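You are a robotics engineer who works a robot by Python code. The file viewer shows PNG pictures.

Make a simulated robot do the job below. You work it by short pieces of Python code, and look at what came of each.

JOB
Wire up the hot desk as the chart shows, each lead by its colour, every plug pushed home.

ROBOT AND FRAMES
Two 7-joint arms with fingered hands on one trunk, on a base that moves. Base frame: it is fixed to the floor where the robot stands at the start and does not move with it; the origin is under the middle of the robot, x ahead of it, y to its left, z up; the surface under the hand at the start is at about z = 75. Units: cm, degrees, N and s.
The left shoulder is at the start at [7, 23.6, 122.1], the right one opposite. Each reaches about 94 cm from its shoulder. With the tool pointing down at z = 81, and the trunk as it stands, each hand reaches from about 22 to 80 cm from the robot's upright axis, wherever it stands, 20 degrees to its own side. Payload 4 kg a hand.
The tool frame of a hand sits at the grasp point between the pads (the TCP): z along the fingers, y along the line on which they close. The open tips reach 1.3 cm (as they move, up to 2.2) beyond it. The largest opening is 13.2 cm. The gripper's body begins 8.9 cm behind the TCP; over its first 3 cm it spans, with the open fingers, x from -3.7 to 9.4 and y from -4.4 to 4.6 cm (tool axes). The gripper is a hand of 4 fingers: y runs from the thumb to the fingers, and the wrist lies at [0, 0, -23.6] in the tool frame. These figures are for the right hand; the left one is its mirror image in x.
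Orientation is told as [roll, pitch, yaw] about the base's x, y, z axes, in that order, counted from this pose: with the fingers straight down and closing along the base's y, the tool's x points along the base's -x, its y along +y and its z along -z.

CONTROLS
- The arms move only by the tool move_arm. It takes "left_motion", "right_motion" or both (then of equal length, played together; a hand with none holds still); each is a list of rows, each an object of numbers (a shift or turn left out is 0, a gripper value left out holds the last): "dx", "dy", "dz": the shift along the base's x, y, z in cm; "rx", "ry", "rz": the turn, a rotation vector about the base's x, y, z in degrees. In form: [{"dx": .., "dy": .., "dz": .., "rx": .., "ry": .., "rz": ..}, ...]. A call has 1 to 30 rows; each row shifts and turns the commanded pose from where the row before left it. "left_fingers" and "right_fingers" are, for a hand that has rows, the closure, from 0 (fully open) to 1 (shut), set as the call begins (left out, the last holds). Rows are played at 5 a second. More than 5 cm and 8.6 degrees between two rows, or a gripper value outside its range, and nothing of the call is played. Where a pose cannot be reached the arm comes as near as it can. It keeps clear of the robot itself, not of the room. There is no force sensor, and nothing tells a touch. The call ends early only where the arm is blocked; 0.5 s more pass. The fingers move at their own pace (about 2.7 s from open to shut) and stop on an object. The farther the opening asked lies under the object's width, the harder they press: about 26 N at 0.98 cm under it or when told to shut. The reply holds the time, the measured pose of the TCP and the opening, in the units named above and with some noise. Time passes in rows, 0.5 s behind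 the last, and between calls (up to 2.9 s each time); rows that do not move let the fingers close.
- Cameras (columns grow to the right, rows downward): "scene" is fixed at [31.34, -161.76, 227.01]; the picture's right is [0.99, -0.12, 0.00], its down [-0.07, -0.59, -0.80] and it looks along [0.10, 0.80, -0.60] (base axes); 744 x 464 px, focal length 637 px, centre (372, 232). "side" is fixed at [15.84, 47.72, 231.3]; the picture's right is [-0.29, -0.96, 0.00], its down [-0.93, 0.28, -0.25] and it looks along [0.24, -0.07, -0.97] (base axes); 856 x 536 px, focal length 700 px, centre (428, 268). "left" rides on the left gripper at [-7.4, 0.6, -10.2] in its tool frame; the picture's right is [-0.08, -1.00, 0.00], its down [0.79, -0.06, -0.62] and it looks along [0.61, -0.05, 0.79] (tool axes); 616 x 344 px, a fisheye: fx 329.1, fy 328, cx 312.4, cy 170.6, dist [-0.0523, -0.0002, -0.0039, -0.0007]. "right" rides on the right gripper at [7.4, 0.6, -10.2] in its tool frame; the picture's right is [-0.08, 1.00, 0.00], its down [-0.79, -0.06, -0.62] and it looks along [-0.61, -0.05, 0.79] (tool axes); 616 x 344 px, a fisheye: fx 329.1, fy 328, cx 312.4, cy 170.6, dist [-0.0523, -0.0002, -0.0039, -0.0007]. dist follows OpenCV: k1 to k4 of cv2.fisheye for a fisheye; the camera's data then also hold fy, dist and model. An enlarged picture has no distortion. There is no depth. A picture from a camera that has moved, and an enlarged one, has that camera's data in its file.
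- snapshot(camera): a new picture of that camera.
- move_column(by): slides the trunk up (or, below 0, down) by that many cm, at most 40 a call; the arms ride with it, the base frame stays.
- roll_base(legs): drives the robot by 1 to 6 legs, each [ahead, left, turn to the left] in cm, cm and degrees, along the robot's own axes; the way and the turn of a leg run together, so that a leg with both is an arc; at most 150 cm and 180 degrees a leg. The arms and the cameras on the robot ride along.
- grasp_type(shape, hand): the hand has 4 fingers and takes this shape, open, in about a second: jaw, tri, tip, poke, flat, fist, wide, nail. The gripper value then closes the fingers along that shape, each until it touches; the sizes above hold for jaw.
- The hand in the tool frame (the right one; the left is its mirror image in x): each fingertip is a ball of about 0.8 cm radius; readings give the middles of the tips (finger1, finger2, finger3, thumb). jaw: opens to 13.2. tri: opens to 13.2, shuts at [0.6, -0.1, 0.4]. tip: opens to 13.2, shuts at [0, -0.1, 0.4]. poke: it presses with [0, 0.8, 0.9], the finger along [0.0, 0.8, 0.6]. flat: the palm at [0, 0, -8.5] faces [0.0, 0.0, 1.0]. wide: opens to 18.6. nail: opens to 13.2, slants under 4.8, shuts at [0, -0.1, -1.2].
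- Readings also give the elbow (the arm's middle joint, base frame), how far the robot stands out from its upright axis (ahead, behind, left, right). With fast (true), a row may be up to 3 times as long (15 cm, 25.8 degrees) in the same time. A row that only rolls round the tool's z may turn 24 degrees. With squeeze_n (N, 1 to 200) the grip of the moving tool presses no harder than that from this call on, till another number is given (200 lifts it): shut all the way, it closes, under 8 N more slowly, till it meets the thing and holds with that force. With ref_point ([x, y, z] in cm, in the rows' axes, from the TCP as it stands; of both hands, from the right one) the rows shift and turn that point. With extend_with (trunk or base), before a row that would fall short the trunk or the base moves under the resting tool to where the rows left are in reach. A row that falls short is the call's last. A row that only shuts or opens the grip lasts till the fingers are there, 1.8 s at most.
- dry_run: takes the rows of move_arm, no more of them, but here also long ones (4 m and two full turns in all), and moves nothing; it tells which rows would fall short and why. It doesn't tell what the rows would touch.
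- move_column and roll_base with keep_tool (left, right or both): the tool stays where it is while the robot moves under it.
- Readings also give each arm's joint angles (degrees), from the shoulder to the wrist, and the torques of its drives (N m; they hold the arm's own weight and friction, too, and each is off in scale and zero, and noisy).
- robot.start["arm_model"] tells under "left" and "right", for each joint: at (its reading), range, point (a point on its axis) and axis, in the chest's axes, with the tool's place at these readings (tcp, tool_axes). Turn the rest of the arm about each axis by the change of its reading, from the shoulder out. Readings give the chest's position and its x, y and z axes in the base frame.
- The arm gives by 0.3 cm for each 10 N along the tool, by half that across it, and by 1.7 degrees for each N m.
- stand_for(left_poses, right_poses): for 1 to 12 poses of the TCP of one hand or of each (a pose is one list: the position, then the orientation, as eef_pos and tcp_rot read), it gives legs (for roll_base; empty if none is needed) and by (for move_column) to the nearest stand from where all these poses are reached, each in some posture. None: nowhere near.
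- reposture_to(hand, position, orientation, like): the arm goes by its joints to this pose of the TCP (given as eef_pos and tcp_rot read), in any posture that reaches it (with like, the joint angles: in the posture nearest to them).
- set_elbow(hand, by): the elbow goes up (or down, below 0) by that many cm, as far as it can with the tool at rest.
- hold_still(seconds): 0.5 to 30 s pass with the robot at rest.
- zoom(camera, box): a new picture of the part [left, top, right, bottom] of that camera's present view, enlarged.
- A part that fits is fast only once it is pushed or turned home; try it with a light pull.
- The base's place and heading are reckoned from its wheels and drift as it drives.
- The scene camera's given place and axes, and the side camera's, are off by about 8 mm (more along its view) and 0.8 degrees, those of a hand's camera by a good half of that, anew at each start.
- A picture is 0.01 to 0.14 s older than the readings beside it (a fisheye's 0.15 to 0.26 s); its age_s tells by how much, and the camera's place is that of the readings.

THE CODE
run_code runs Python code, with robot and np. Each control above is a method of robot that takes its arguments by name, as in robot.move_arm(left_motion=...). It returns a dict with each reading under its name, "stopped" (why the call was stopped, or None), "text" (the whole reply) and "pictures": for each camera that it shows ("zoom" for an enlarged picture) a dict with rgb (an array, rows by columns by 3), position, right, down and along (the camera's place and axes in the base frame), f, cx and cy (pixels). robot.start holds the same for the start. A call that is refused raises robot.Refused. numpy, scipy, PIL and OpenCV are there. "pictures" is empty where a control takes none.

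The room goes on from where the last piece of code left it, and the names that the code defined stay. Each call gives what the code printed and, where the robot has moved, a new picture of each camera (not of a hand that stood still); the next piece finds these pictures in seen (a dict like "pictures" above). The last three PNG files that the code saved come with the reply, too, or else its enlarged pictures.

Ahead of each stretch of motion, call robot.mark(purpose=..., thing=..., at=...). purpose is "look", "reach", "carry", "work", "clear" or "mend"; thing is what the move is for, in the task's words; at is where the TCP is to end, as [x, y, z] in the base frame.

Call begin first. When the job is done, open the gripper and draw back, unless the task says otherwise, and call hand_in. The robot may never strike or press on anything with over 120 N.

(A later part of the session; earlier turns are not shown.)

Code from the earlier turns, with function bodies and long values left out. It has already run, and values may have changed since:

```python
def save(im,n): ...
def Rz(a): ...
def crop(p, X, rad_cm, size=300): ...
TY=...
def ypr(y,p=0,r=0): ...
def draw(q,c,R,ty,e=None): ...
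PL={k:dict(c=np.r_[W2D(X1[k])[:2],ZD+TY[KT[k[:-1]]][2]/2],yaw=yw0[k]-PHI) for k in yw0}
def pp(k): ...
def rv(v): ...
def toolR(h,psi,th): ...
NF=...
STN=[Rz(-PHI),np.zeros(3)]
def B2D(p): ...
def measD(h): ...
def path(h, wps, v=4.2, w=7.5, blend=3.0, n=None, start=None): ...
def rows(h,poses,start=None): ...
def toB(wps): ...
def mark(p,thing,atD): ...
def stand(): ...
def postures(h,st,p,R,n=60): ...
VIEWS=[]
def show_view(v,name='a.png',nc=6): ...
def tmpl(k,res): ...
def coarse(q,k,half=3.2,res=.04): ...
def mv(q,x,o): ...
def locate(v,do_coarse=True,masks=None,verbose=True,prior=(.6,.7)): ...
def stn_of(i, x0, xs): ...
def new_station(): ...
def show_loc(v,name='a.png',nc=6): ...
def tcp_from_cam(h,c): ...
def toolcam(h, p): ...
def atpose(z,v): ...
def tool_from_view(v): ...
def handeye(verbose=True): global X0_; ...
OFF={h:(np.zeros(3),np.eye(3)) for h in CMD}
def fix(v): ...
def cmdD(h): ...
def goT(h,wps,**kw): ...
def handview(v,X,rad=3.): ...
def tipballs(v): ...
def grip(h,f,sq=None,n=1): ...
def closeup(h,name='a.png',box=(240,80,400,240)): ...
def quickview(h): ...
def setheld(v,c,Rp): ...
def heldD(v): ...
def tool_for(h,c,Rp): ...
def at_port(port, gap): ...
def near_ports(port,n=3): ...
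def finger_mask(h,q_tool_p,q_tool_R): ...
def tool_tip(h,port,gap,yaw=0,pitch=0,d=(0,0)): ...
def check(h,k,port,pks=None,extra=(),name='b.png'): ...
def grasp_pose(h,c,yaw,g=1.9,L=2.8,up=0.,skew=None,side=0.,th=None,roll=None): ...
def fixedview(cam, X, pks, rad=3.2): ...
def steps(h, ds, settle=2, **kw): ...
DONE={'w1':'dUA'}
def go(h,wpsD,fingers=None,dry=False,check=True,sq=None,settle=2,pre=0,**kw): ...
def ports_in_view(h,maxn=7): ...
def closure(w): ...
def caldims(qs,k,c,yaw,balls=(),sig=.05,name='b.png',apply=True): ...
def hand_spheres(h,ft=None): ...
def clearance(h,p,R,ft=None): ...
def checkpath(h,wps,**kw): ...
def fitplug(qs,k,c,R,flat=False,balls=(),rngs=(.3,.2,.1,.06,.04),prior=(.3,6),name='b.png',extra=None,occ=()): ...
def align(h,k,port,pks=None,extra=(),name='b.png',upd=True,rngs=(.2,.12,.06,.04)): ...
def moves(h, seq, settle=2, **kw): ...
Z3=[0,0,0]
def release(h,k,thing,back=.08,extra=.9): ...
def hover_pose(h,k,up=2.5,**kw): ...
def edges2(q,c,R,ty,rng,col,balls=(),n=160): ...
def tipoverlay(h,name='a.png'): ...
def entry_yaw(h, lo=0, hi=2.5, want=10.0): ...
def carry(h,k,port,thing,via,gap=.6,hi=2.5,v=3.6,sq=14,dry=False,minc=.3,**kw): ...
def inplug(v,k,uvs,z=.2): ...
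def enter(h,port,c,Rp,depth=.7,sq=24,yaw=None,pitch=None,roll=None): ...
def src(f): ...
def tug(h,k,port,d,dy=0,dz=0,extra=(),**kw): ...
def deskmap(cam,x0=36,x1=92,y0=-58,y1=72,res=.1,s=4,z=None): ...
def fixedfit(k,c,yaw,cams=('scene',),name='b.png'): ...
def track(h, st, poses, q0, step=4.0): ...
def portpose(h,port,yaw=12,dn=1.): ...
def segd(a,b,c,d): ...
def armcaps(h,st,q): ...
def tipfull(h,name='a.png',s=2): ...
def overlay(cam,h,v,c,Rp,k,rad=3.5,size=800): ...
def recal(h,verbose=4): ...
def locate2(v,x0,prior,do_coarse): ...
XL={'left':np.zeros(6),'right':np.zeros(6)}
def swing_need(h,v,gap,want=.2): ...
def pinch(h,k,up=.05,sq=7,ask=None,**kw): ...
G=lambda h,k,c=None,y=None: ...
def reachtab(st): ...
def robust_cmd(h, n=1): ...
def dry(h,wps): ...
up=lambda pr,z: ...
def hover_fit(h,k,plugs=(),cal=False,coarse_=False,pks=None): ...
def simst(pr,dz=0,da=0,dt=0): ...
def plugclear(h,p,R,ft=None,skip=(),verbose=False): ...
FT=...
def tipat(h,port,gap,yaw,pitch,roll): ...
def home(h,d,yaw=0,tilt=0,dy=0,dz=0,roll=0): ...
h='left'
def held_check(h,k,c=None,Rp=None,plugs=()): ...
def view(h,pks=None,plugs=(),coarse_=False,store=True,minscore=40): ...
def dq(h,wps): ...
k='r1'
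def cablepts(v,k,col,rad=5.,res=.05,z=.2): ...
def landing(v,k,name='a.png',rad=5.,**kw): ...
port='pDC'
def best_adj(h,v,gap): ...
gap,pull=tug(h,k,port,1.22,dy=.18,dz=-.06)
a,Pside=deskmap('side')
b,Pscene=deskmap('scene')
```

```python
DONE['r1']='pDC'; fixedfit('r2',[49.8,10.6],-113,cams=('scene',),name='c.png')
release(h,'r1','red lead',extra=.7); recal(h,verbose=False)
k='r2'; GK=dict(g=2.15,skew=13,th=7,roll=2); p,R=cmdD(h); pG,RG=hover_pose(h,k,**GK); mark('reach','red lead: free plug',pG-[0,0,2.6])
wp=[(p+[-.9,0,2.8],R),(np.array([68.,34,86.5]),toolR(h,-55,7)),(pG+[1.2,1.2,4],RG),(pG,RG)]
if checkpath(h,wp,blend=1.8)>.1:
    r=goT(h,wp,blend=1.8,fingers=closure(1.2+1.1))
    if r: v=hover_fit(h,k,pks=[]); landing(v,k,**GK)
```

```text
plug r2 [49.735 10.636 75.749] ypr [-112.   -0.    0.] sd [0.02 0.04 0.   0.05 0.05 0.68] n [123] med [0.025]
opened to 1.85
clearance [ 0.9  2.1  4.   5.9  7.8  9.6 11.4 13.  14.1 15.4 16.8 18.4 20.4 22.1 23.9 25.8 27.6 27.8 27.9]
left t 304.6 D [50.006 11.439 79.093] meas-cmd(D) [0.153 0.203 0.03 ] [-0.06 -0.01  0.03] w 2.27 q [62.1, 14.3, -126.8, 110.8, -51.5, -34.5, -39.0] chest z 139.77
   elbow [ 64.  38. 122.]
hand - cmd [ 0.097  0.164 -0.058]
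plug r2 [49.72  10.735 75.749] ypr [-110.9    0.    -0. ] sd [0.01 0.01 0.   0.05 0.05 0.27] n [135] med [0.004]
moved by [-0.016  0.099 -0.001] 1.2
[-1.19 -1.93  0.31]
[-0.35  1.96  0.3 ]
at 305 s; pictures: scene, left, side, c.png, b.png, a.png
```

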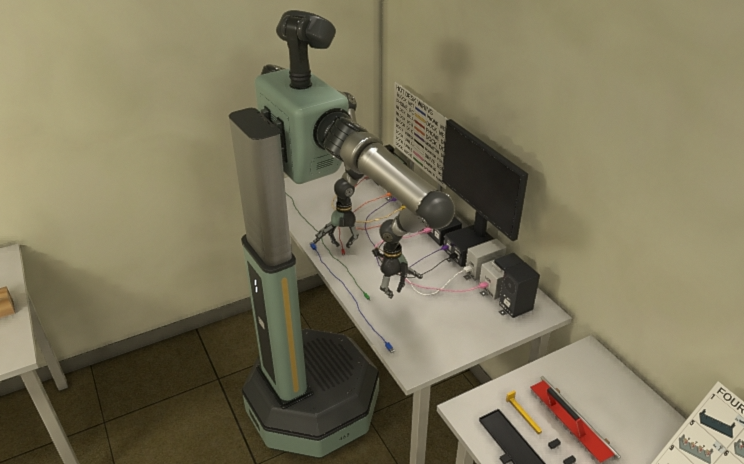

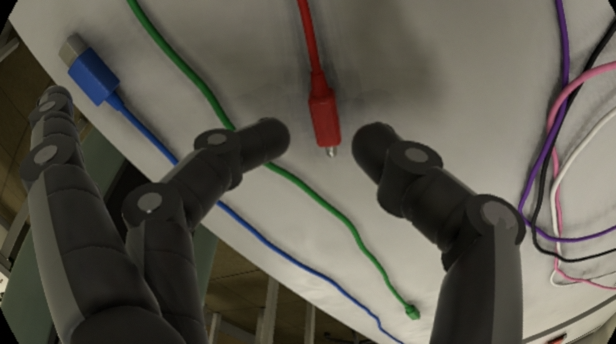

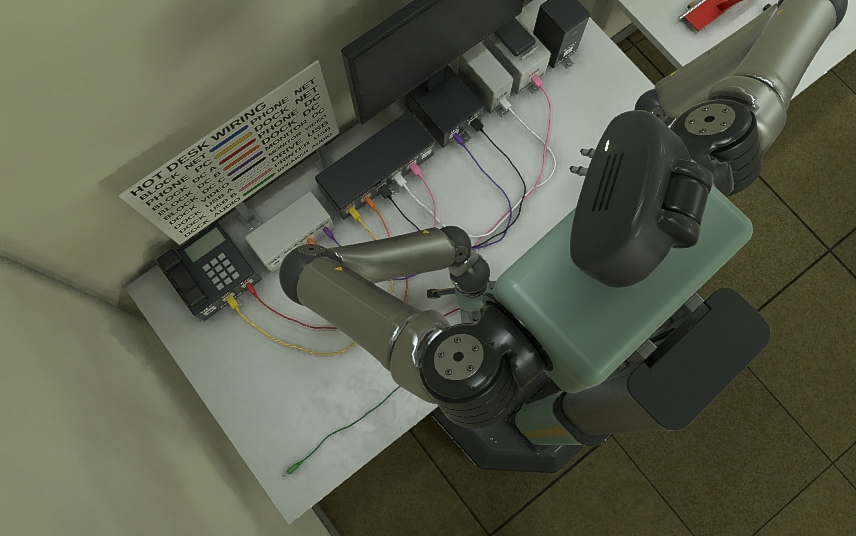

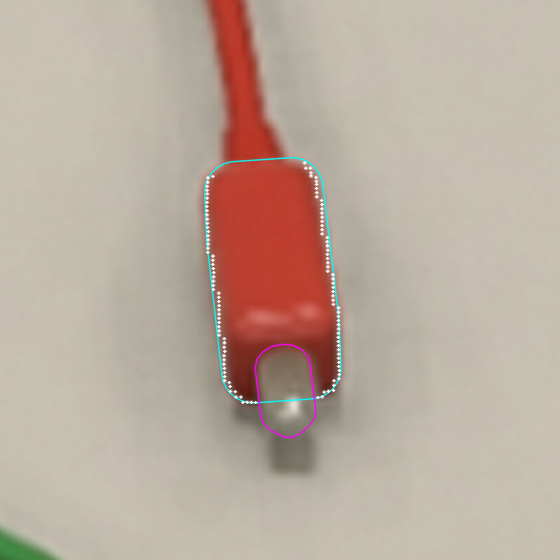

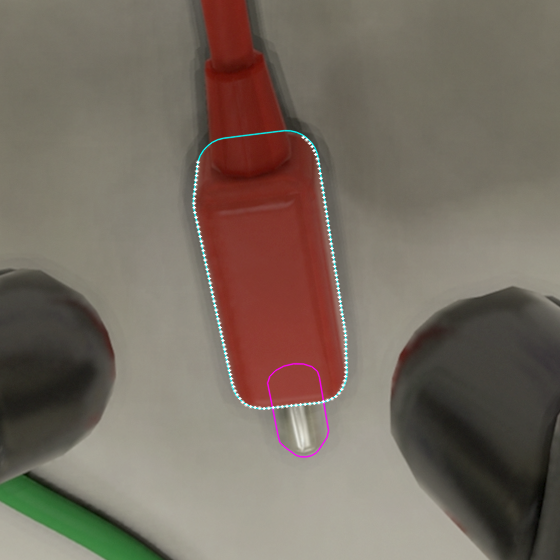

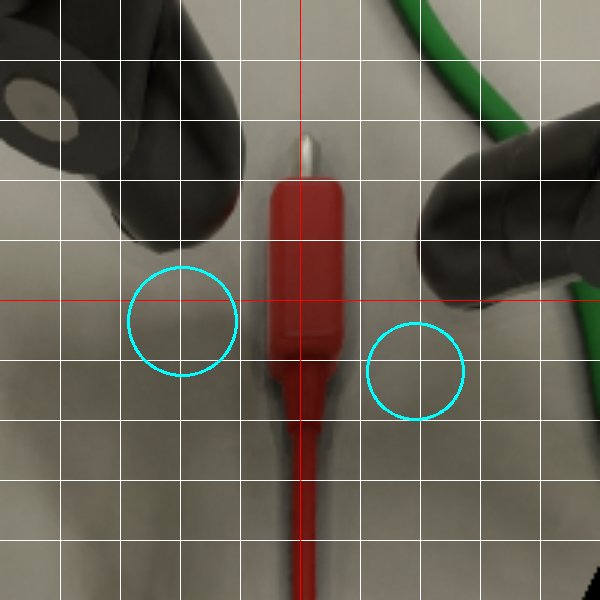

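```python
o=pinch(h,k,up=.05,ask=.6,**GK)
if o: v,c,Rp=o
port='bA'
for ro in(0,-3,-5,-7):
    for gp in(.35,-.95):
        P_=tipat(h,port,gp,-2,0,ro); print(ro,gp,round(clearance(h,*P_,ft=FT[h]),2),end=' '); plugclear(h,*P_,ft=FT[h],verbose=True)
```

```text
left t 305.7 D [50.015 11.244 76.893] meas-cmd(D) [0.291 0.066 0.223] [ 0.46  0.09 -0.11] w 2.32 q [59.7, 14.0, -127.7, 106.9, -48.4, -34.8, -41.7] chest z 139.78
   elbow [ 63.  37. 121.]
left t 307.0 D [49.996 11.197 76.703] meas-cmd(D) [0.272 0.02  0.033] [ 0.38  0.15 -0.21] w 1.15 q [59.6, 14.0, -127.7, 106.9, -48.3, -34.8, -41.8] chest z 139.77
[[-2.38, 9.51, -0.6], [0.04, 1.06, 0.37], [2.3, 9.6, -0.54], [-0.03, -1.34, 0.37]] [16.73, -0.21, 5.51, 2.9, -0.2, 0.25, 0.05]
[[-2.25, 8.28, 0.09], [0.04, 1.06, 0.37], [2.25, 8.4, 0.11], [-0.03, -1.34, 0.37]] 1.13
hand - cmd [ 0.079 -0.011  0.207] tips over desk [1.55, 1.27, 2.07, 1.16]
plug r2 [49.705 10.797 75.756] ypr [-115.7    0.1    0.7] sd [0.03 0.05 0.07 1.93 2.34 0.73] n [73] med [0.002]
in tool [ 0.657 -0.173  1.051] rel ypr [8.3 1.6 3.2]
tips in plug [array([-0.86, -1.09,  0.66]), array([-0.56,  1.28,  0.35])]
0 0.35 1.62 {'bC': (-0.29, 25)}
0 -0.95 0.32 {'bC': (-0.31, 25), 'bB': (1.07, 13)}
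-3 0.35 1.62 {'bC': (0.11, 25)}
-3 -0.95 0.32 {'bC': (0.11, 25), 'bB': (1.23, 13)}
-5 0.35 1.61 {'bC': (0.4, 25)}
-5 -0.95 0.31 {'bC': (0.4, 25), 'bB': (1.34, 13)}
-7 0.35 1.61 {'bC': (0.69, 25)}
-7 -0.95 0.31 {'bC': (0.69, 25), 'bB': (1.45, 13)}
at 308 s; pictures: scene, left, side, b.png
```

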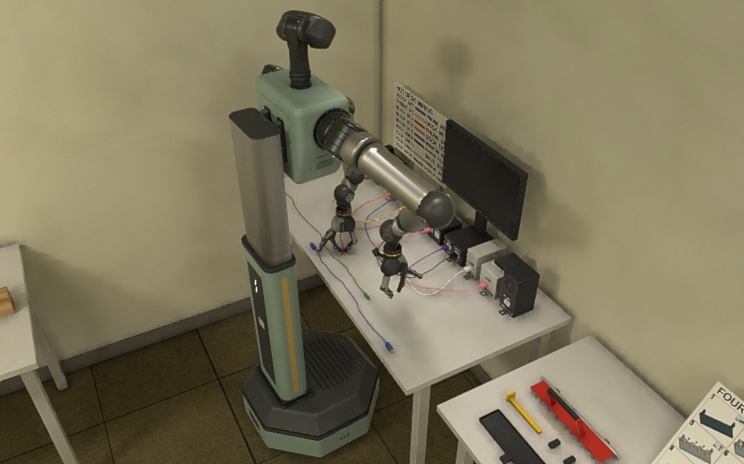

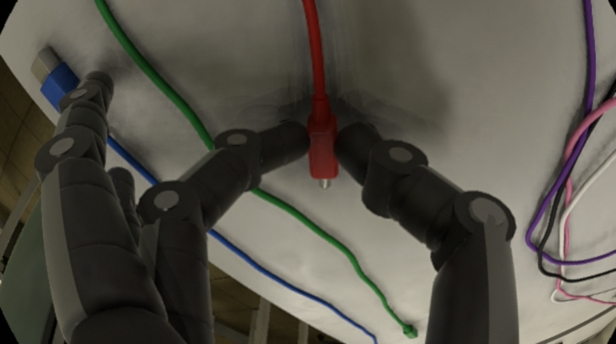

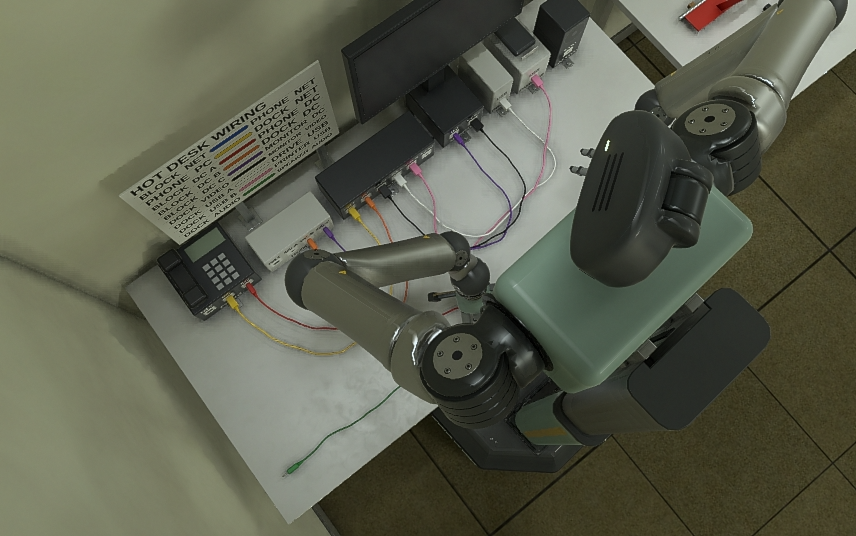

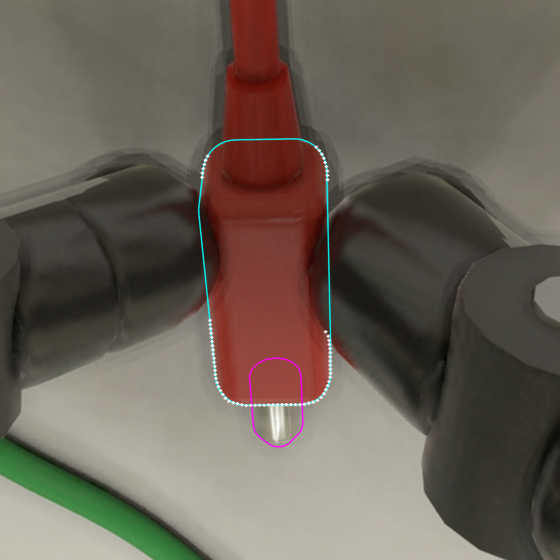

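```python
def carry(h,k,port,thing,via,gap=.6,hi=2.5,v=3.6,sq=14,dry=False,minc=.3,roll=0,**kw):
    ey=entry_yaw(h,hi=hi); mark('carry',thing,tipat(h,port,-.9,ey,0,roll)[0]); n=len(via)
    wp=[tool_for(h,np.array(a[:3],float),ypr(a[3],0,roll*min(1,i/max(1,n-2)))) for i,a in enumerate(via)]+[tipat(h,port,gap,ey,0,roll)]
    ps=path(h,toB([(p-OFF[h][0],OFF[h][1].T@R) for p,R in wp]),v=v,w=7,blend=1.5)
    pc=[plugclear(h,B2D(p)+OFF[h][0],OFF[h][1]@STN[0]@R,ft=FT[h]) for p,R in ps]; print('plug clearance',np.round(pc[-7:],2))
    if checkpath(h,wp,v=v,w=7,blend=1.5)>minc and min(pc)>.05: return goT(h,wp,v=v,w=7,blend=1.5,fingers=1.,sq=sq,dry=dry,**kw)
    print('NOT MOVED')
r=carry(h,k,port,'red lead: plug to BLOCK DC A',via=[(49.9,11,79,-114),(57,18,83,-85),(68,31,84,-32),(75.5,37,82.6,-4),(78.3,37,80.3,-2)],roll=-4.5)
if r: v,c,Rp=align(h,k,port); VIEWS.append(v); plugclear(h,*tool_from_view(v),verbose=True)
```

```text
plug clearance [11.46 10.1   9.05  6.97  3.43  1.15  0.37]
clearance [27.8 28.  26.4 24.7 23.1 21.6 20.3 19.  17.7 16.6 15.6 14.7 13.9 13.  11.7 10.5  9.2  7.9  5.2  2.9  2. ]
left t 312.3 D [80.322 37.08  80.524] meas-cmd(D) [-0.032  0.325  0.078] [-0.16 -0.12 -0.18] w 0.99 q [66.3, 45.6, -107.7, 80.7, -42.8, -6.4, 18.5] chest z 139.64
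   elbow [ 57.  54. 129.]
left dev [-0.17  -0.004 -0.059  0.106 -0.015  0.035] sd [0.038 0.03  0.042 0.076 0.199 0.064] med 0.17 scores [62, 64, 33] {'bA': 45, 'bB': 12, 'bC': 8, 'pDC': 26, 'dDC': 10}
hand - cmd [-0.34  -0.137  0.085]
plug r2 [81.023 36.848 79.426] ypr [-3.5 -0.6 -4.2] sd [0.1  0.02 0.13 1.68 3.31 0.72] n [82] med [0.003]
in tool [ 0.651 -0.146  1.051] rel ypr [6.6 1.8 3.7]
TIP - PORT [-0.946 -0.241  0.122]  front-face gap 1.894  hand clearance 2.23
tips in plug [array([-0.8 , -1.27,  0.57]), array([-0.59,  1.29,  0.34])] [0.67, 0.06]
{'bC': (0.65, 25)}
at 312 s; pictures: scene, left, side, b.png
```

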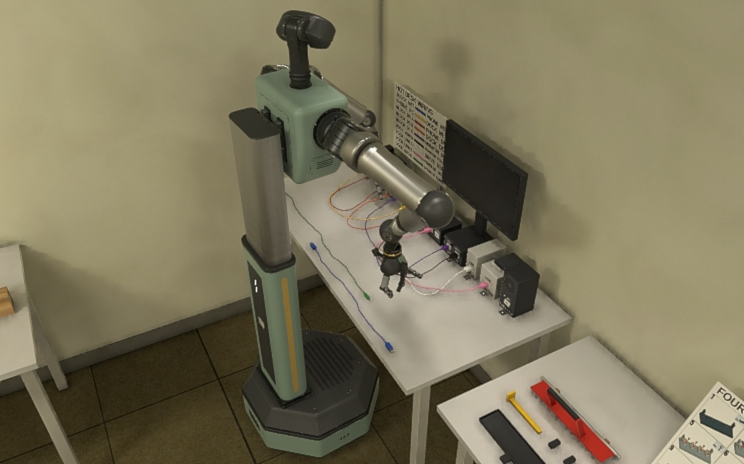

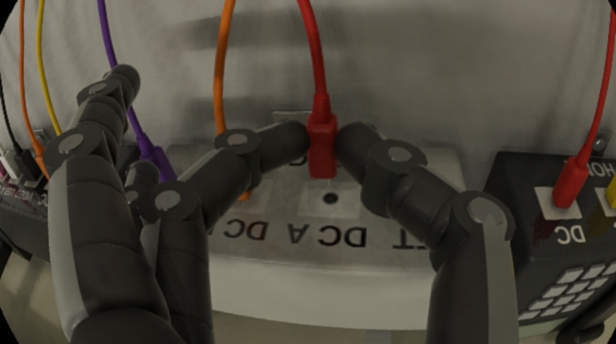

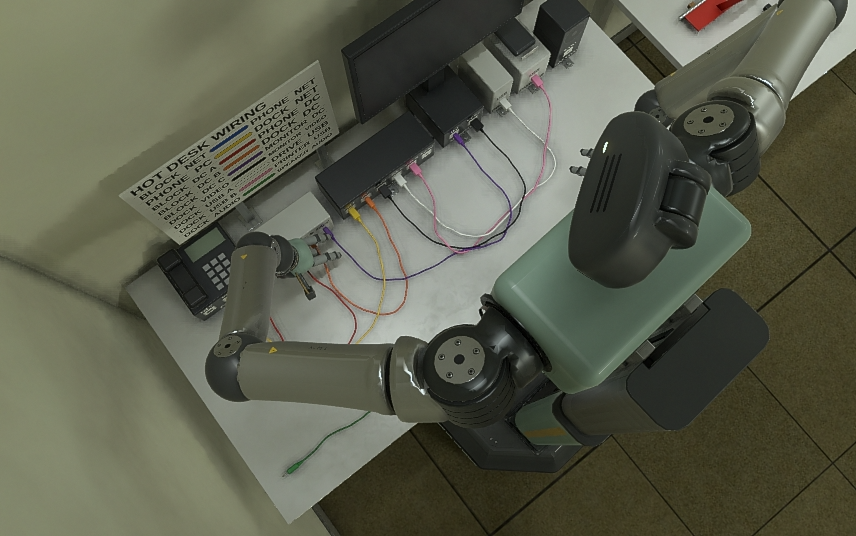

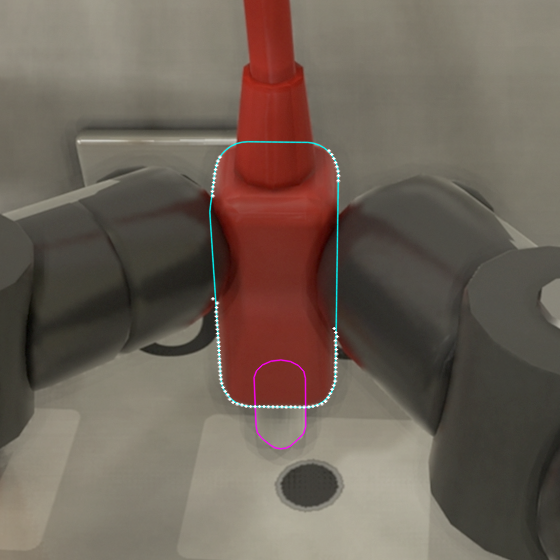

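```python
mark('work','red lead: push the plug into BLOCK DC A',cmdD(h)[0]+[1.9,.2,-.1])
enter(h,port,c,Rp,yaw=-2.2,pitch=0,roll=-4.5)
v,c,Rp=align(h,k,port,upd=False); plugclear(h,*tool_from_view(v),verbose=True); best_adj(h,v,NF-(c+Rp[:,0]*1.4)[0])
```

```text
left t 314.2 D [81.796 37.264 80.295] meas-cmd(D) [-0.208  0.335 -0.063] [0.01 0.29 0.  ] w 0.98 q [66.4, 43.2, -107.0, 76.0, -44.3, -4.0, 19.0] chest z 139.71
left dev [-0.044  0.038  0.04   0.026 -0.001  0.097] sd [0.036 0.031 0.037 0.071 0.19  0.067] med 0.17 scores [62, 62, 43] {'bA': 31, 'bNET': 12, 'pDC': 26, 'bC': 11, 'dDC': 16}
hand - cmd [-0.235  0.094 -0.038]
plug r2 [82.346 37.086 79.347] ypr [-3.2 -0.  -3.1] sd [0.1  0.02 0.13 2.4  3.54 0.88] n [65] med [0.003]
in tool [ 0.588 -0.078  0.99 ] rel ypr [5.4 1.6 5. ]
TIP - PORT [0.379 0.011 0.018]  front-face gap 0.57  hand clearance 0.52
tips in plug [array([-0.74, -1.06,  0.59]), array([-0.56,  1.16,  0.4 ])] [2.84, -0.34]
{'bC': (0.57, 25)}
tilt 0 [(0, -0.17), (1, -0.05), (2, 0.07), (3, 0.16), (4, 0.07), (6, -0.12)]
tilt 2 [(0, -0.05), (1, 0.07), (2, 0.19), (3, 0.28), (4, 0.19), (6, 0.0)]
tilt 4 [(0, 0.07), (1, 0.19), (2, 0.31), (3, 0.41), (4, 0.31), (6, 0.12)]
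at 314 s; pictures: scene, left, side, b.png
```

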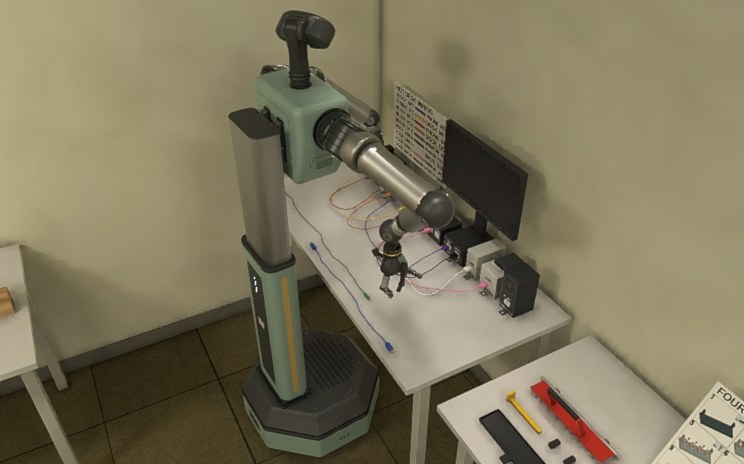

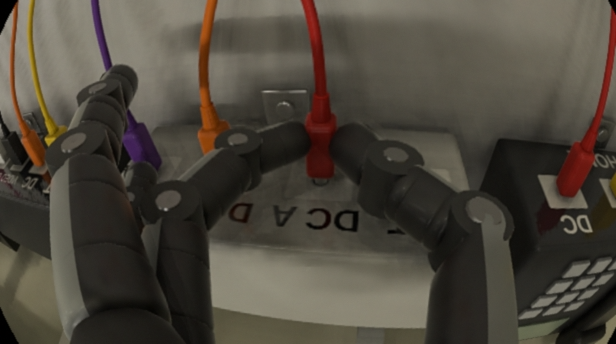

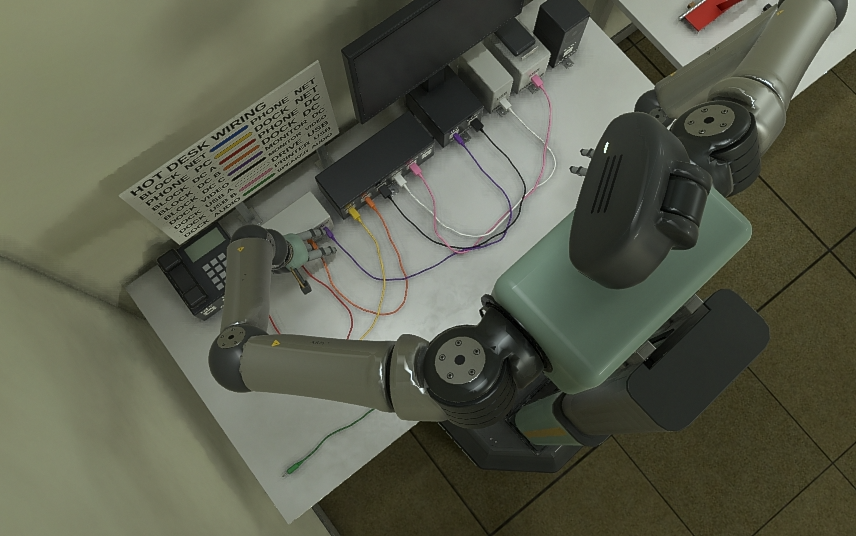

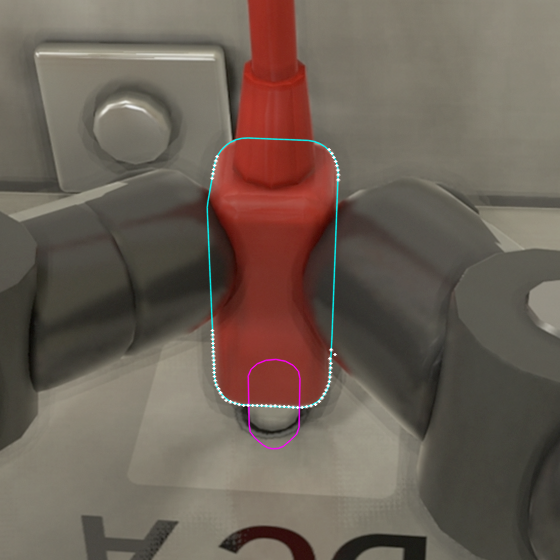

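```python
home(h,1.38,yaw=2.8,dy=-.3,dz=.06)
v,c,Rp=align(h,k,port,upd=False); plugclear(h,*tool_from_view(v),verbose=True)
```

```text
left t 315.7 D [82.502 37.196 80.275] meas-cmd(D) [-0.876  0.563 -0.142] [0.04 0.9  0.19] w 1.03 q [66.9, 41.1, -107.4, 72.4, -45.3, -1.4, 16.0] chest z 139.65
[[-2.37, 7.79, 0.41], [0.02, 1.09, 0.42], [2.3, 7.75, 0.34], [-0.01, -1.14, 0.24]] [40.73, 0.04, 19.99, -1.69, 8.06, -1.2, -0.03]
left dev [ 0.01   0.05   0.104  0.011 -0.044 -0.029] sd [0.049 0.029 0.046 0.069 0.273 0.061] med 0.17 scores [69, 69, 69] {'bA': 22, 'bNET': 21, 'bB': 10, 'pDC': 24, 'bC': 15, 'dDC': 14}
hand - cmd [-0.983  0.385 -0.159]
plug r2 [82.872 37.059 79.341] ypr [-3.2  0.2 -2.8] sd [0.09 0.03 0.13 2.97 3.61 1.06] n [65] med [0.002]
in tool [ 0.513 -0.064  0.92 ] rel ypr [7.9 0.7 5.4]
TIP - PORT [ 0.904 -0.019  0.005]  front-face gap 0.044  hand clearance 0.22
tips in plug [array([-0.69, -1.02,  0.54]), array([-0.42,  1.18,  0.34])] [8.06, -1.2]
{'bC': (0.36, 25), 'bB': (1.44, 13)}
at 316 s; pictures: scene, left, side, b.png
```

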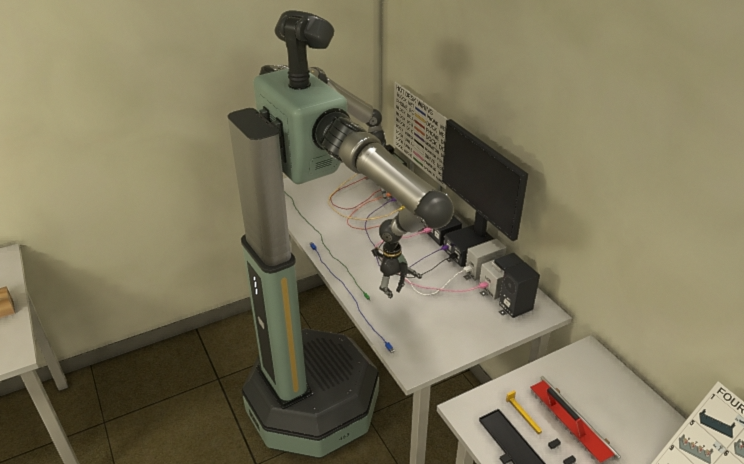

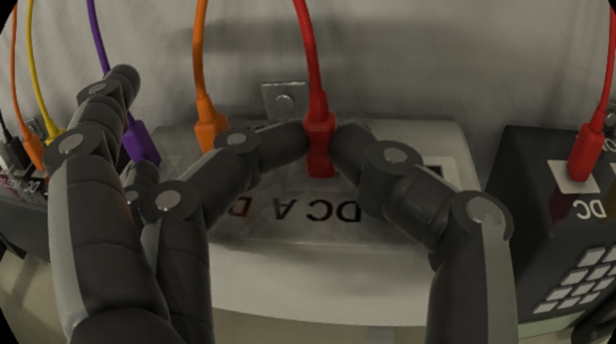

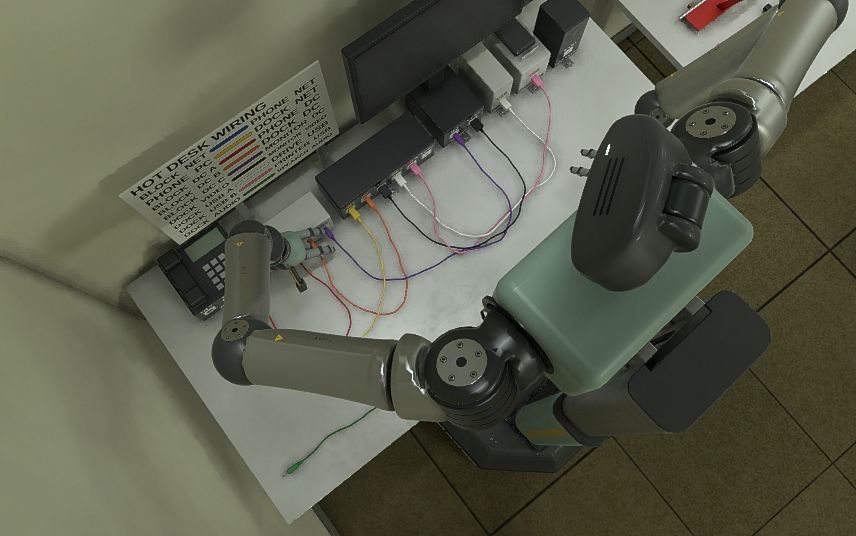

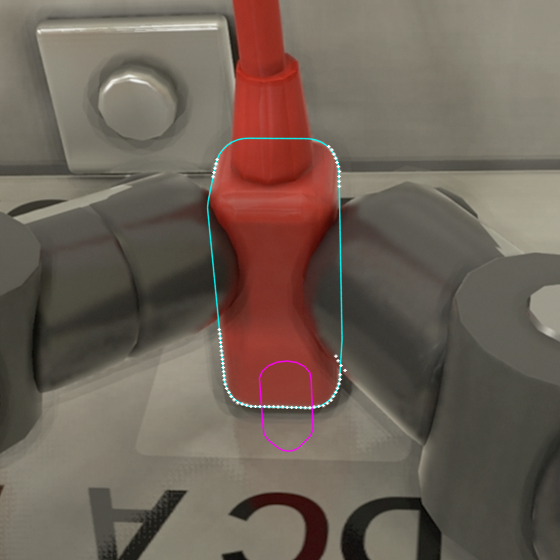

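```python
gap,pull=tug(h,k,port,1.28,dy=.25,dz=-.05); print(gap,pull)
if gap<.07 and pull>.08:
    DONE[k]=port; release(h,k,'red lead',extra=.6); recal(h,verbose=False)
    p,R=cmdD(h); pD=np.array([58.,36,87]); RD=toolR(h,55,5); mark('clear','red lead',pD)
    wp=[(p+[-.8,.2,2.8],R),(np.array([74.,37.5,86.5]),toolR(h,5,5)),(pD,RD)]
    if checkpath(h,wp,blend=1.8)>.1: r=goT(h,wp,blend=1.8,fingers=closure(1.1+1.1))
    fixedfit('g2',PL['g2']['c'],-90,cams=('scene',))
    gR=grasp_pose('right',PL['g2']['c'],PL['g2']['yaw'],g=2.1,skew=13)
    for th in(5,10,15,20):
        for ro in(0,-6,-12):
            R_=Rz(11)@rv([ro,0,0])@toolR('right',0,th); p_=pp('spk')+[-2.0,0,.45]-R_@np.array([0,-.2,.45]); print(th,ro,round(clearance('right',p_,R_,ft=FT['right']),2),round(plugclear('right',p_,R_,ft=FT['right']),2),end=' | ')
        print()
```

```text
left t 317.0 D [82.236 37.26  80.185] meas-cmd(D) [ 0.139  0.376 -0.182] [-0.14 -0.09  0.39] w 1.02 q [66.6, 42.8, -107.1, 75.1, -44.1, -3.0, 16.3] chest z 139.76
[[-2.37, 7.79, 0.41], [0.02, 1.09, 0.42], [2.3, 7.75, 0.34], [-0.01, -1.14, 0.24]] [26.34, 2.64, 10.48, 1.1, 0.84, 0.58, -0.12]
left dev [ 0.159  0.074  0.102 -0.137 -0.054 -0.002] sd [0.059 0.041 0.056 0.093 0.333 0.091] med 0.18 scores [33, 33, 62] {'bA': 20, 'bNET': 20, 'pDC': 25, 'bC': 16, 'dDC': 11}
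hand - cmd [ 0.163  0.106 -0.047]
plug r2 [82.871 37.045 79.35 ] ypr [-2.7  0.3 -2.9] sd [0.1  0.03 0.14 3.05 3.89 1.18] n [64] med [0.003]
in tool [ 0.618 -0.114  0.991] rel ypr [8.5 1.7 5.6]
TIP - PORT [ 0.905 -0.011  0.009]  front-face gap 0.044  hand clearance 0.4
tips in plug [array([-0.83, -1.04,  0.6 ]), array([-0.53,  1.16,  0.39])] [0.84, 0.58]
0.0441454476741967 0.16348307376166815
opened to 1.72
clearance [ 0.8  2.5  4.6  6.5  7.9  9.1 10.4 11.8 13.3 15.  16.2 16.7]
left t 321.5 D [58.181 36.287 87.156] meas-cmd(D) [0.085 0.498 0.097] [ 0.29 -0.2   0.02] w 2.22 q [60.8, 60.9, -106.1, 125.0, -63.5, -39.6, 109.3] chest z 140.07
   elbow [ 50.  59. 130.]
plug g2 [ 46.038 -15.648  75.673] ypr [-89.6  -0.    0. ] sd [0.01 0.03 0.   0.05 0.05 0.76] n [121] med [0.012]
5 0 -0.71 1.06 | 5 -6 -0.52 1.05 | 5 -12 -0.37 1.22 | 
10 0 0.24 1.11 | 10 -6 0.45 1.04 | 10 -12 0.51 1.15 | 
15 0 0.57 1.18 | 15 -6 0.58 1.03 | 15 -12 0.57 1.09 | 
20 0 0.64 1.25 | 20 -6 0.65 1.02 | 20 -12 0.64 1.06 |
at 322 s; pictures: scene, left, side, c.png, b.png
```

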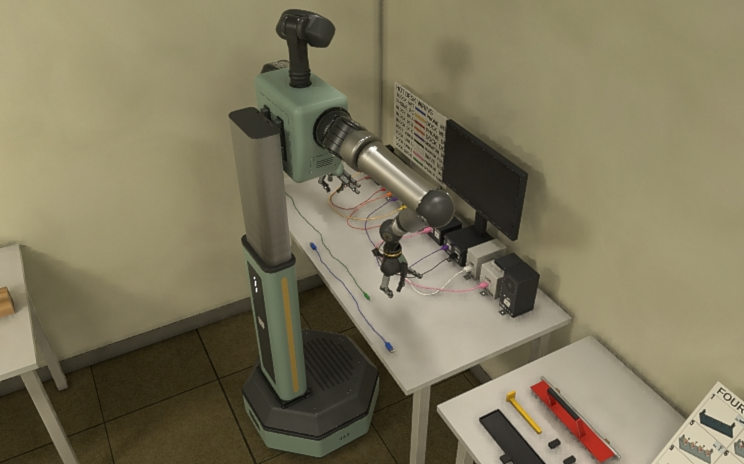

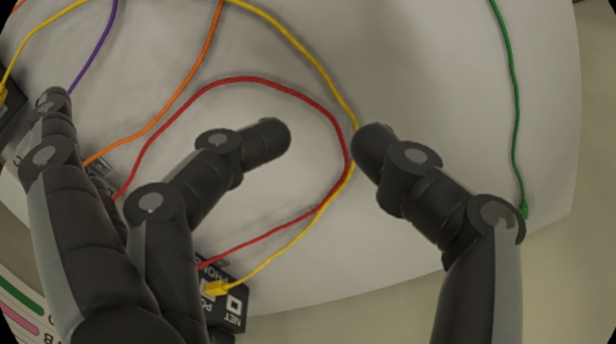

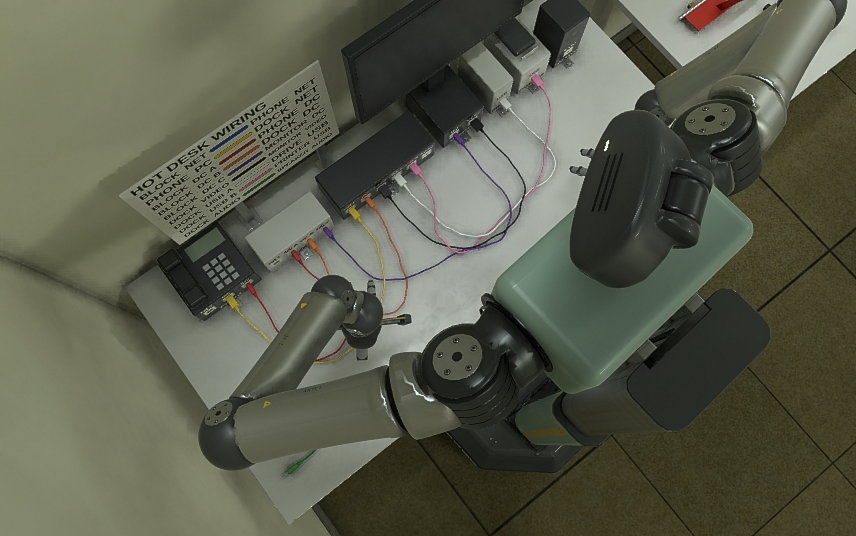

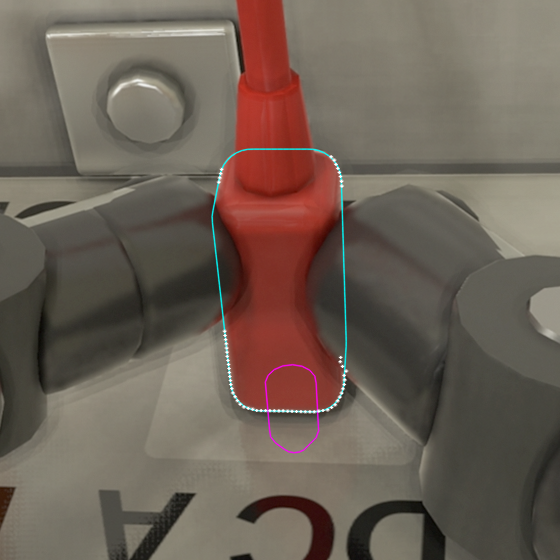

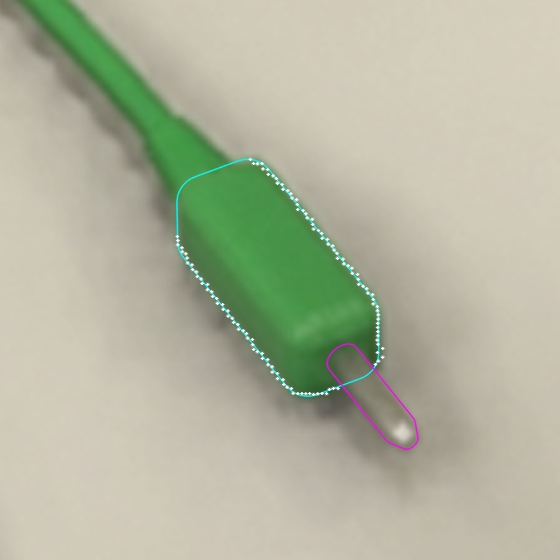

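```python
h='right'; k='g2'; XL[h]=np.zeros(6); GK=dict(g=2.1,skew=13,th=14,roll=1); p,R=cmdD(h); pG,RG=hover_pose(h,k,**GK); mark('reach','green lead: right plug',pG-[0,0,2.6])
wp=[(pG+[.3,-1,3],RG),(pG,RG)]
R_=Rz(11)@rv([3,0,0])@toolR('right',0,14); p_=pp('spk')+[-1,0,.8]
print(dq(h,wp+[(pG-[0,0,2.7],RG),(np.array([54.,-36,80]),toolR(h,-60,14)),(np.array([70.,-46,81]),toolR(h,-5,14)),(p_,R_)]))
if checkpath(h,wp,blend=1.8)>.1:
    r=goT(h,wp,blend=1.8,fingers=closure(1.1+1.1))
    if r:
        v=hover_fit(h,k,pks=[]); landing(v,k,**GK); keep=list(TY['AUD'])
        for dims in ([2.8,1.1,1.1,.3],[2.775,1.09,1.1,.3],keep[:4]):
            TY['AUD'][:4]=dims; fitplug([handview(v,PL[k]['c'])],k,PL[k]['c'],ypr(PL[k]['yaw']),balls=tipballs(v),rngs=(.15,.1,.06,.04),name=None)
        TY['AUD'][:]=keep
```

```text
right hand would fall short: row 1, 2 (row 1: joint 5, 7 at its end (1 is at the shoulder); short by 3.5 cm and 3.0 degrees; anoth
clearance [23.4 24.2 25.3 26.5 26.9 27. ]
8 right hand would fall short: row 4 (row 4: joint 5, 7 at its end (1 is at the shoulder); short by 2.6 cm and 2.0 degrees; another posture of the arm reaches the last pose; with extend_with the robot looks for a place from which the rows are in reach)
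right fingertips at the last pose, as now bent (base frame): [[55.2, 10.6, 79.4], [50.1, 3.8, 78.3], [57.9, 7.1, 80.6], [46.9, 1.5, 78.5]]
at 322 s; pictures: scene, side
```

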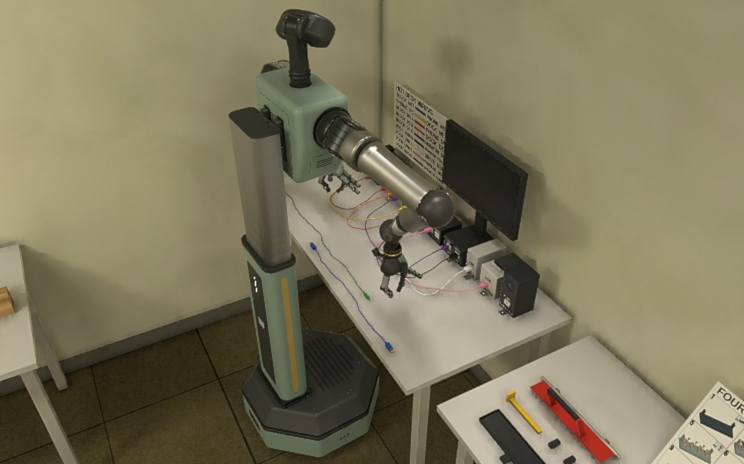

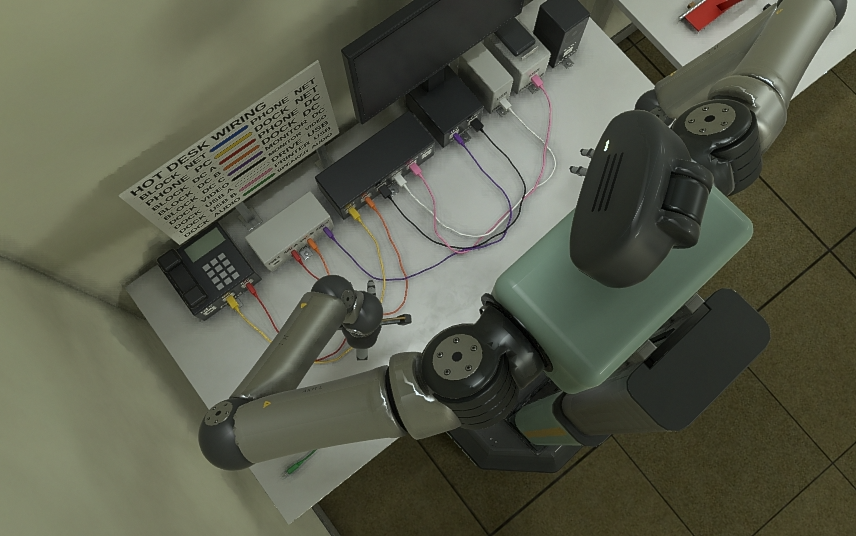

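```python
st=stand()
for th,sk,ro in((14,13,1),(12,15,1),(13,15,-1),(11,15,1)):
    pG,RG=hover_pose(h,k,g=2.1,skew=sk,th=th,roll=ro)
    print(th,sk,ro,[ (q[0],q[1]) for q in postures(h,st,pG,RG)[:3]])
    for nm,wp in(('low',[(np.array([48.,-23,80]),RG),(pG,RG)]),('direct',[(pG,RG)]),('near',[(np.array([45.,-24,80]),RG),(pG,RG)])):
        ps=path(h,toB([(a-OFF[h][0],OFF[h][1].T@b) for a,b in wp]),blend=1.8); ps2=ps+[(ps[-1][0]-[0,0,2.7],ps[-1][1])]
        print('   ',nm,robot.dry_run(right_motion=rows(h,ps2))['text'].split('\n')[0][:120])
```

```text
14 13 1 [(array([-14.,  45., -55., 121., -35., -86.,  90.]), 23), (array([-15.,  45., -54., 121., -39., -86.,  93.]), 23), (array([ -4.,  48., -83., 121.,  35., -86.,  41.]), 23)]
    low every row is in reach
    direct every row is in reach
    near every row is in reach
12 15 1 [(array([-14.,  47., -56., 122., -36., -83.,  90.]), 22), (array([-10.,  48., -76., 122.,  37., -83.,  33.]), 22), (array([-13.,  49., -67., 123.,   8., -83.,  56.]), 21)]
    low every row is in reach
    direct every row is in reach
    near every row is in reach
13 15 -1 [(array([-11.,  46., -73., 121.,  36., -86.,  32.]), 23), (array([-20.,  43., -48., 122., -34., -86.,  81.]), 22), (array([-16.,  47., -63., 122.,  10., -85.,  50.]), 22)]
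    low every row is in reach
    direct every row is in reach
    near every row is in reach
11 15 1 [(array([-14.,  47., -55., 122., -37., -82.,  91.]), 22), (array([-15.,  47., -70., 122.,  37., -82.,  29.]), 22), (array([-16.,  49., -61., 123.,  -1., -82.,  61.]), 21)]
    low every row is in reach
    direct every row is in reach
    near every row is in reach
at 322 s; pictures: scene, side
```

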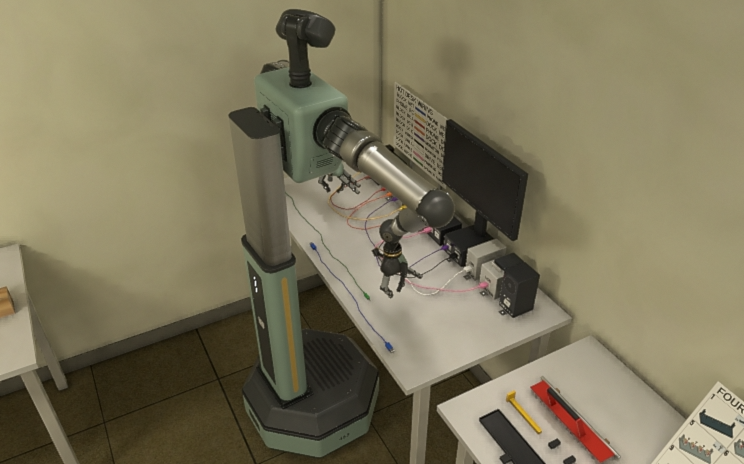

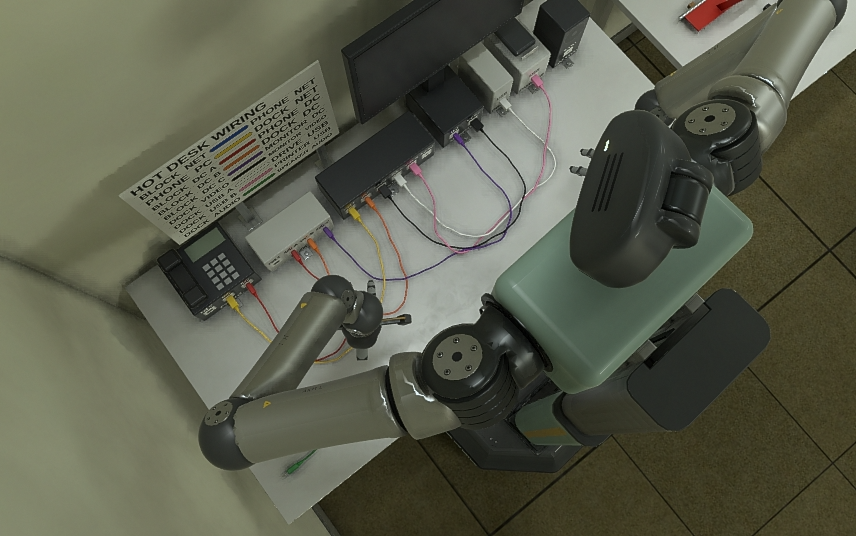

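```python
GK=dict(g=2.1,skew=13,th=14,roll=1); pG,RG=hover_pose(h,k,**GK); mark('reach','green lead: right plug',pG-[0,0,2.6])
r=goT(h,[(pG,RG)],fingers=closure(1.1+1.1))
if r:
    v=hover_fit(h,k,pks=[]); landing(v,k,**GK); keep=list(TY['AUD'])
    for dims in ([2.8,1.1,1.1,.3],[2.775,1.09,1.1,.3],keep[:4]):
        TY['AUD'][:4]=dims; fitplug([handview(v,PL[k]['c'])],k,PL[k]['c'],ypr(PL[k]['yaw']),balls=tipballs(v),rngs=(.15,.1,.06,.04),name=None)
    TY['AUD'][:]=keep
```

```text
right t 326.5 D [ 46.086 -14.797  78.947] meas-cmd(D) [ 0.017 -0.179 -0.008] [-0.24  0.11  0.05] w 2.23 q [-15.3, 42.8, -52.1, 120.8, -48.0, -87.3, 100.3] chest z 139.74
   elbow [ 36. -40. 113.]
hand - cmd [-0.248  0.134 -0.143]
plug g2 [ 45.813 -15.585  75.674] ypr [-90.5  -0.   -0. ] sd [0.01 0.01 0.   0.05 0.05 0.41] n [129] med [0.011]
moved by [-0.225  0.063  0.001] -0.9
[-1.2   1.97  0.28]
[-0.32 -1.79  0.47]
plug g2 [ 45.876 -15.912  75.324] ypr [-90.3  -1.4  -1. ] sd [0.03 0.14 0.15 1.98 2.02 0.48] n [131] med [0.002]
plug g2 [ 45.855 -15.801  75.436] ypr [-90.3  -1.3  -0.8] sd [0.03 0.14 0.14 1.97 1.98 0.48] n [131] med [0.002]
plug g2 [ 45.78  -15.425  75.828] ypr [-90.    0.6  -1.6] sd [0.03 0.14 0.14 1.9  1.94 0.42] n [128] med [0.002]
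at 326 s; pictures: scene, right, side, b.png, a.png
```

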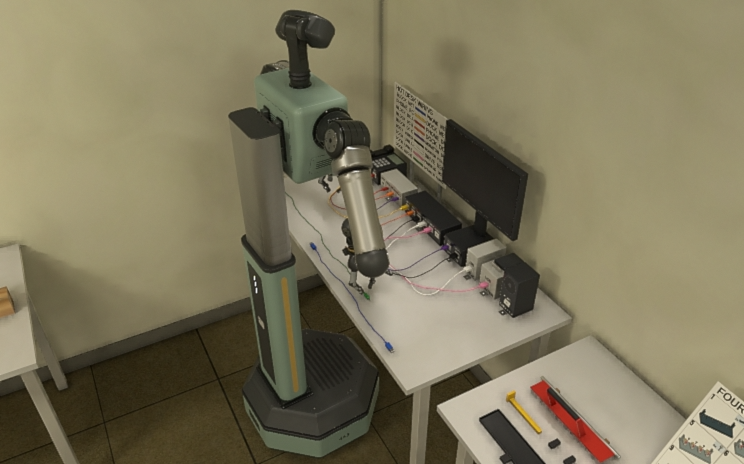

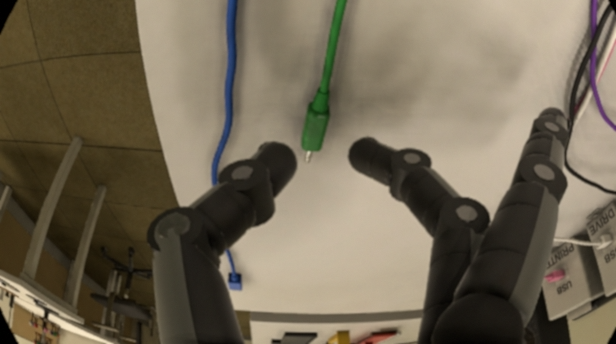

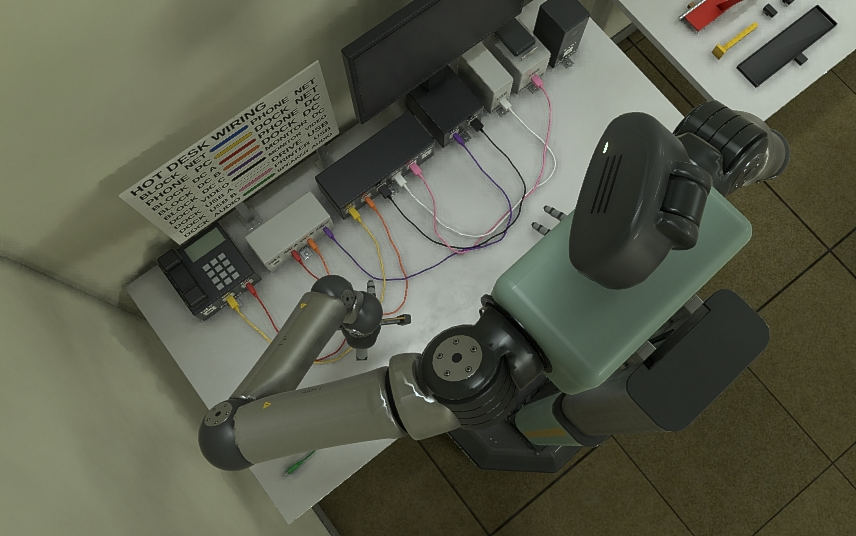

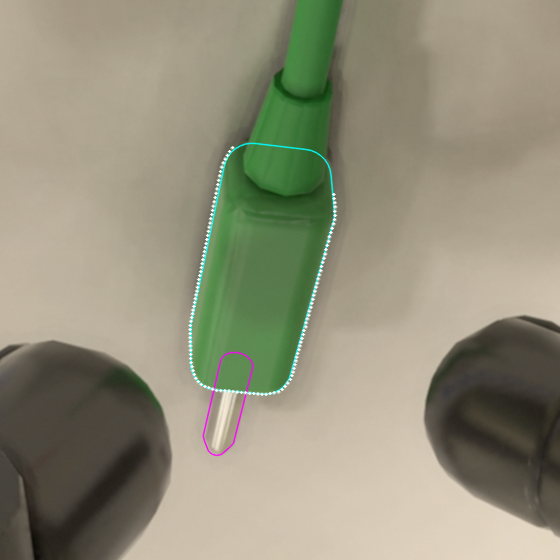

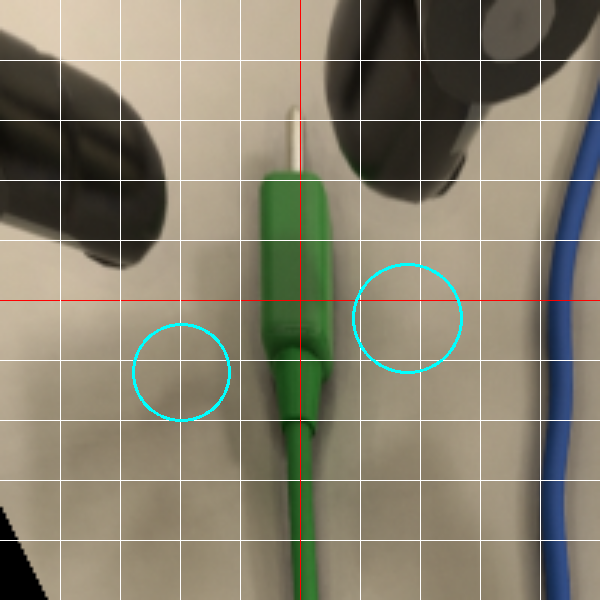

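```python
v=view(h,pks=['prn','drv'],plugs=['bl2']); print(tool_from_view(v)[0]-measD(h)[0])
c_,y_=caldims([handview(v,PL[k]['c'])],k,PL[k]['c'],PL[k]['yaw'],tipballs(v),apply=False,sig=.08)
v0=view(h,pks=[]); c0_,y0_=caldims([handview(v0,PL[k]['c'])],k,PL[k]['c'],PL[k]['yaw'],tipballs(v0),apply=False,sig=.08,name='c.png')
q=crop(handview(v,c_),c_+ypr(y_)[:,0]*2,1.5,700); save(draw(q,c_,ypr(y_),'AUD'),'a.png')
```

```text
right dev [ 0.192 -0.06   0.056  0.061 -0.084  0.01 ] sd [0.136 0.109 0.07  0.109 0.067 0.186] med 0.06 scores [139, 139] {'prn': 30, 'drv': 25, 'bl2': 105}
[-0.03   0.059 -0.082]
dims [2.766 1.078 1.093 0.305] [ 46.028 -15.651  75.688] -90.0 med 0.18
dims [2.753 1.073 1.094 0.303] [ 45.807 -15.557  75.688] -90.1 med 0.17
at 326 s; pictures: b.png, c.png, a.png
```

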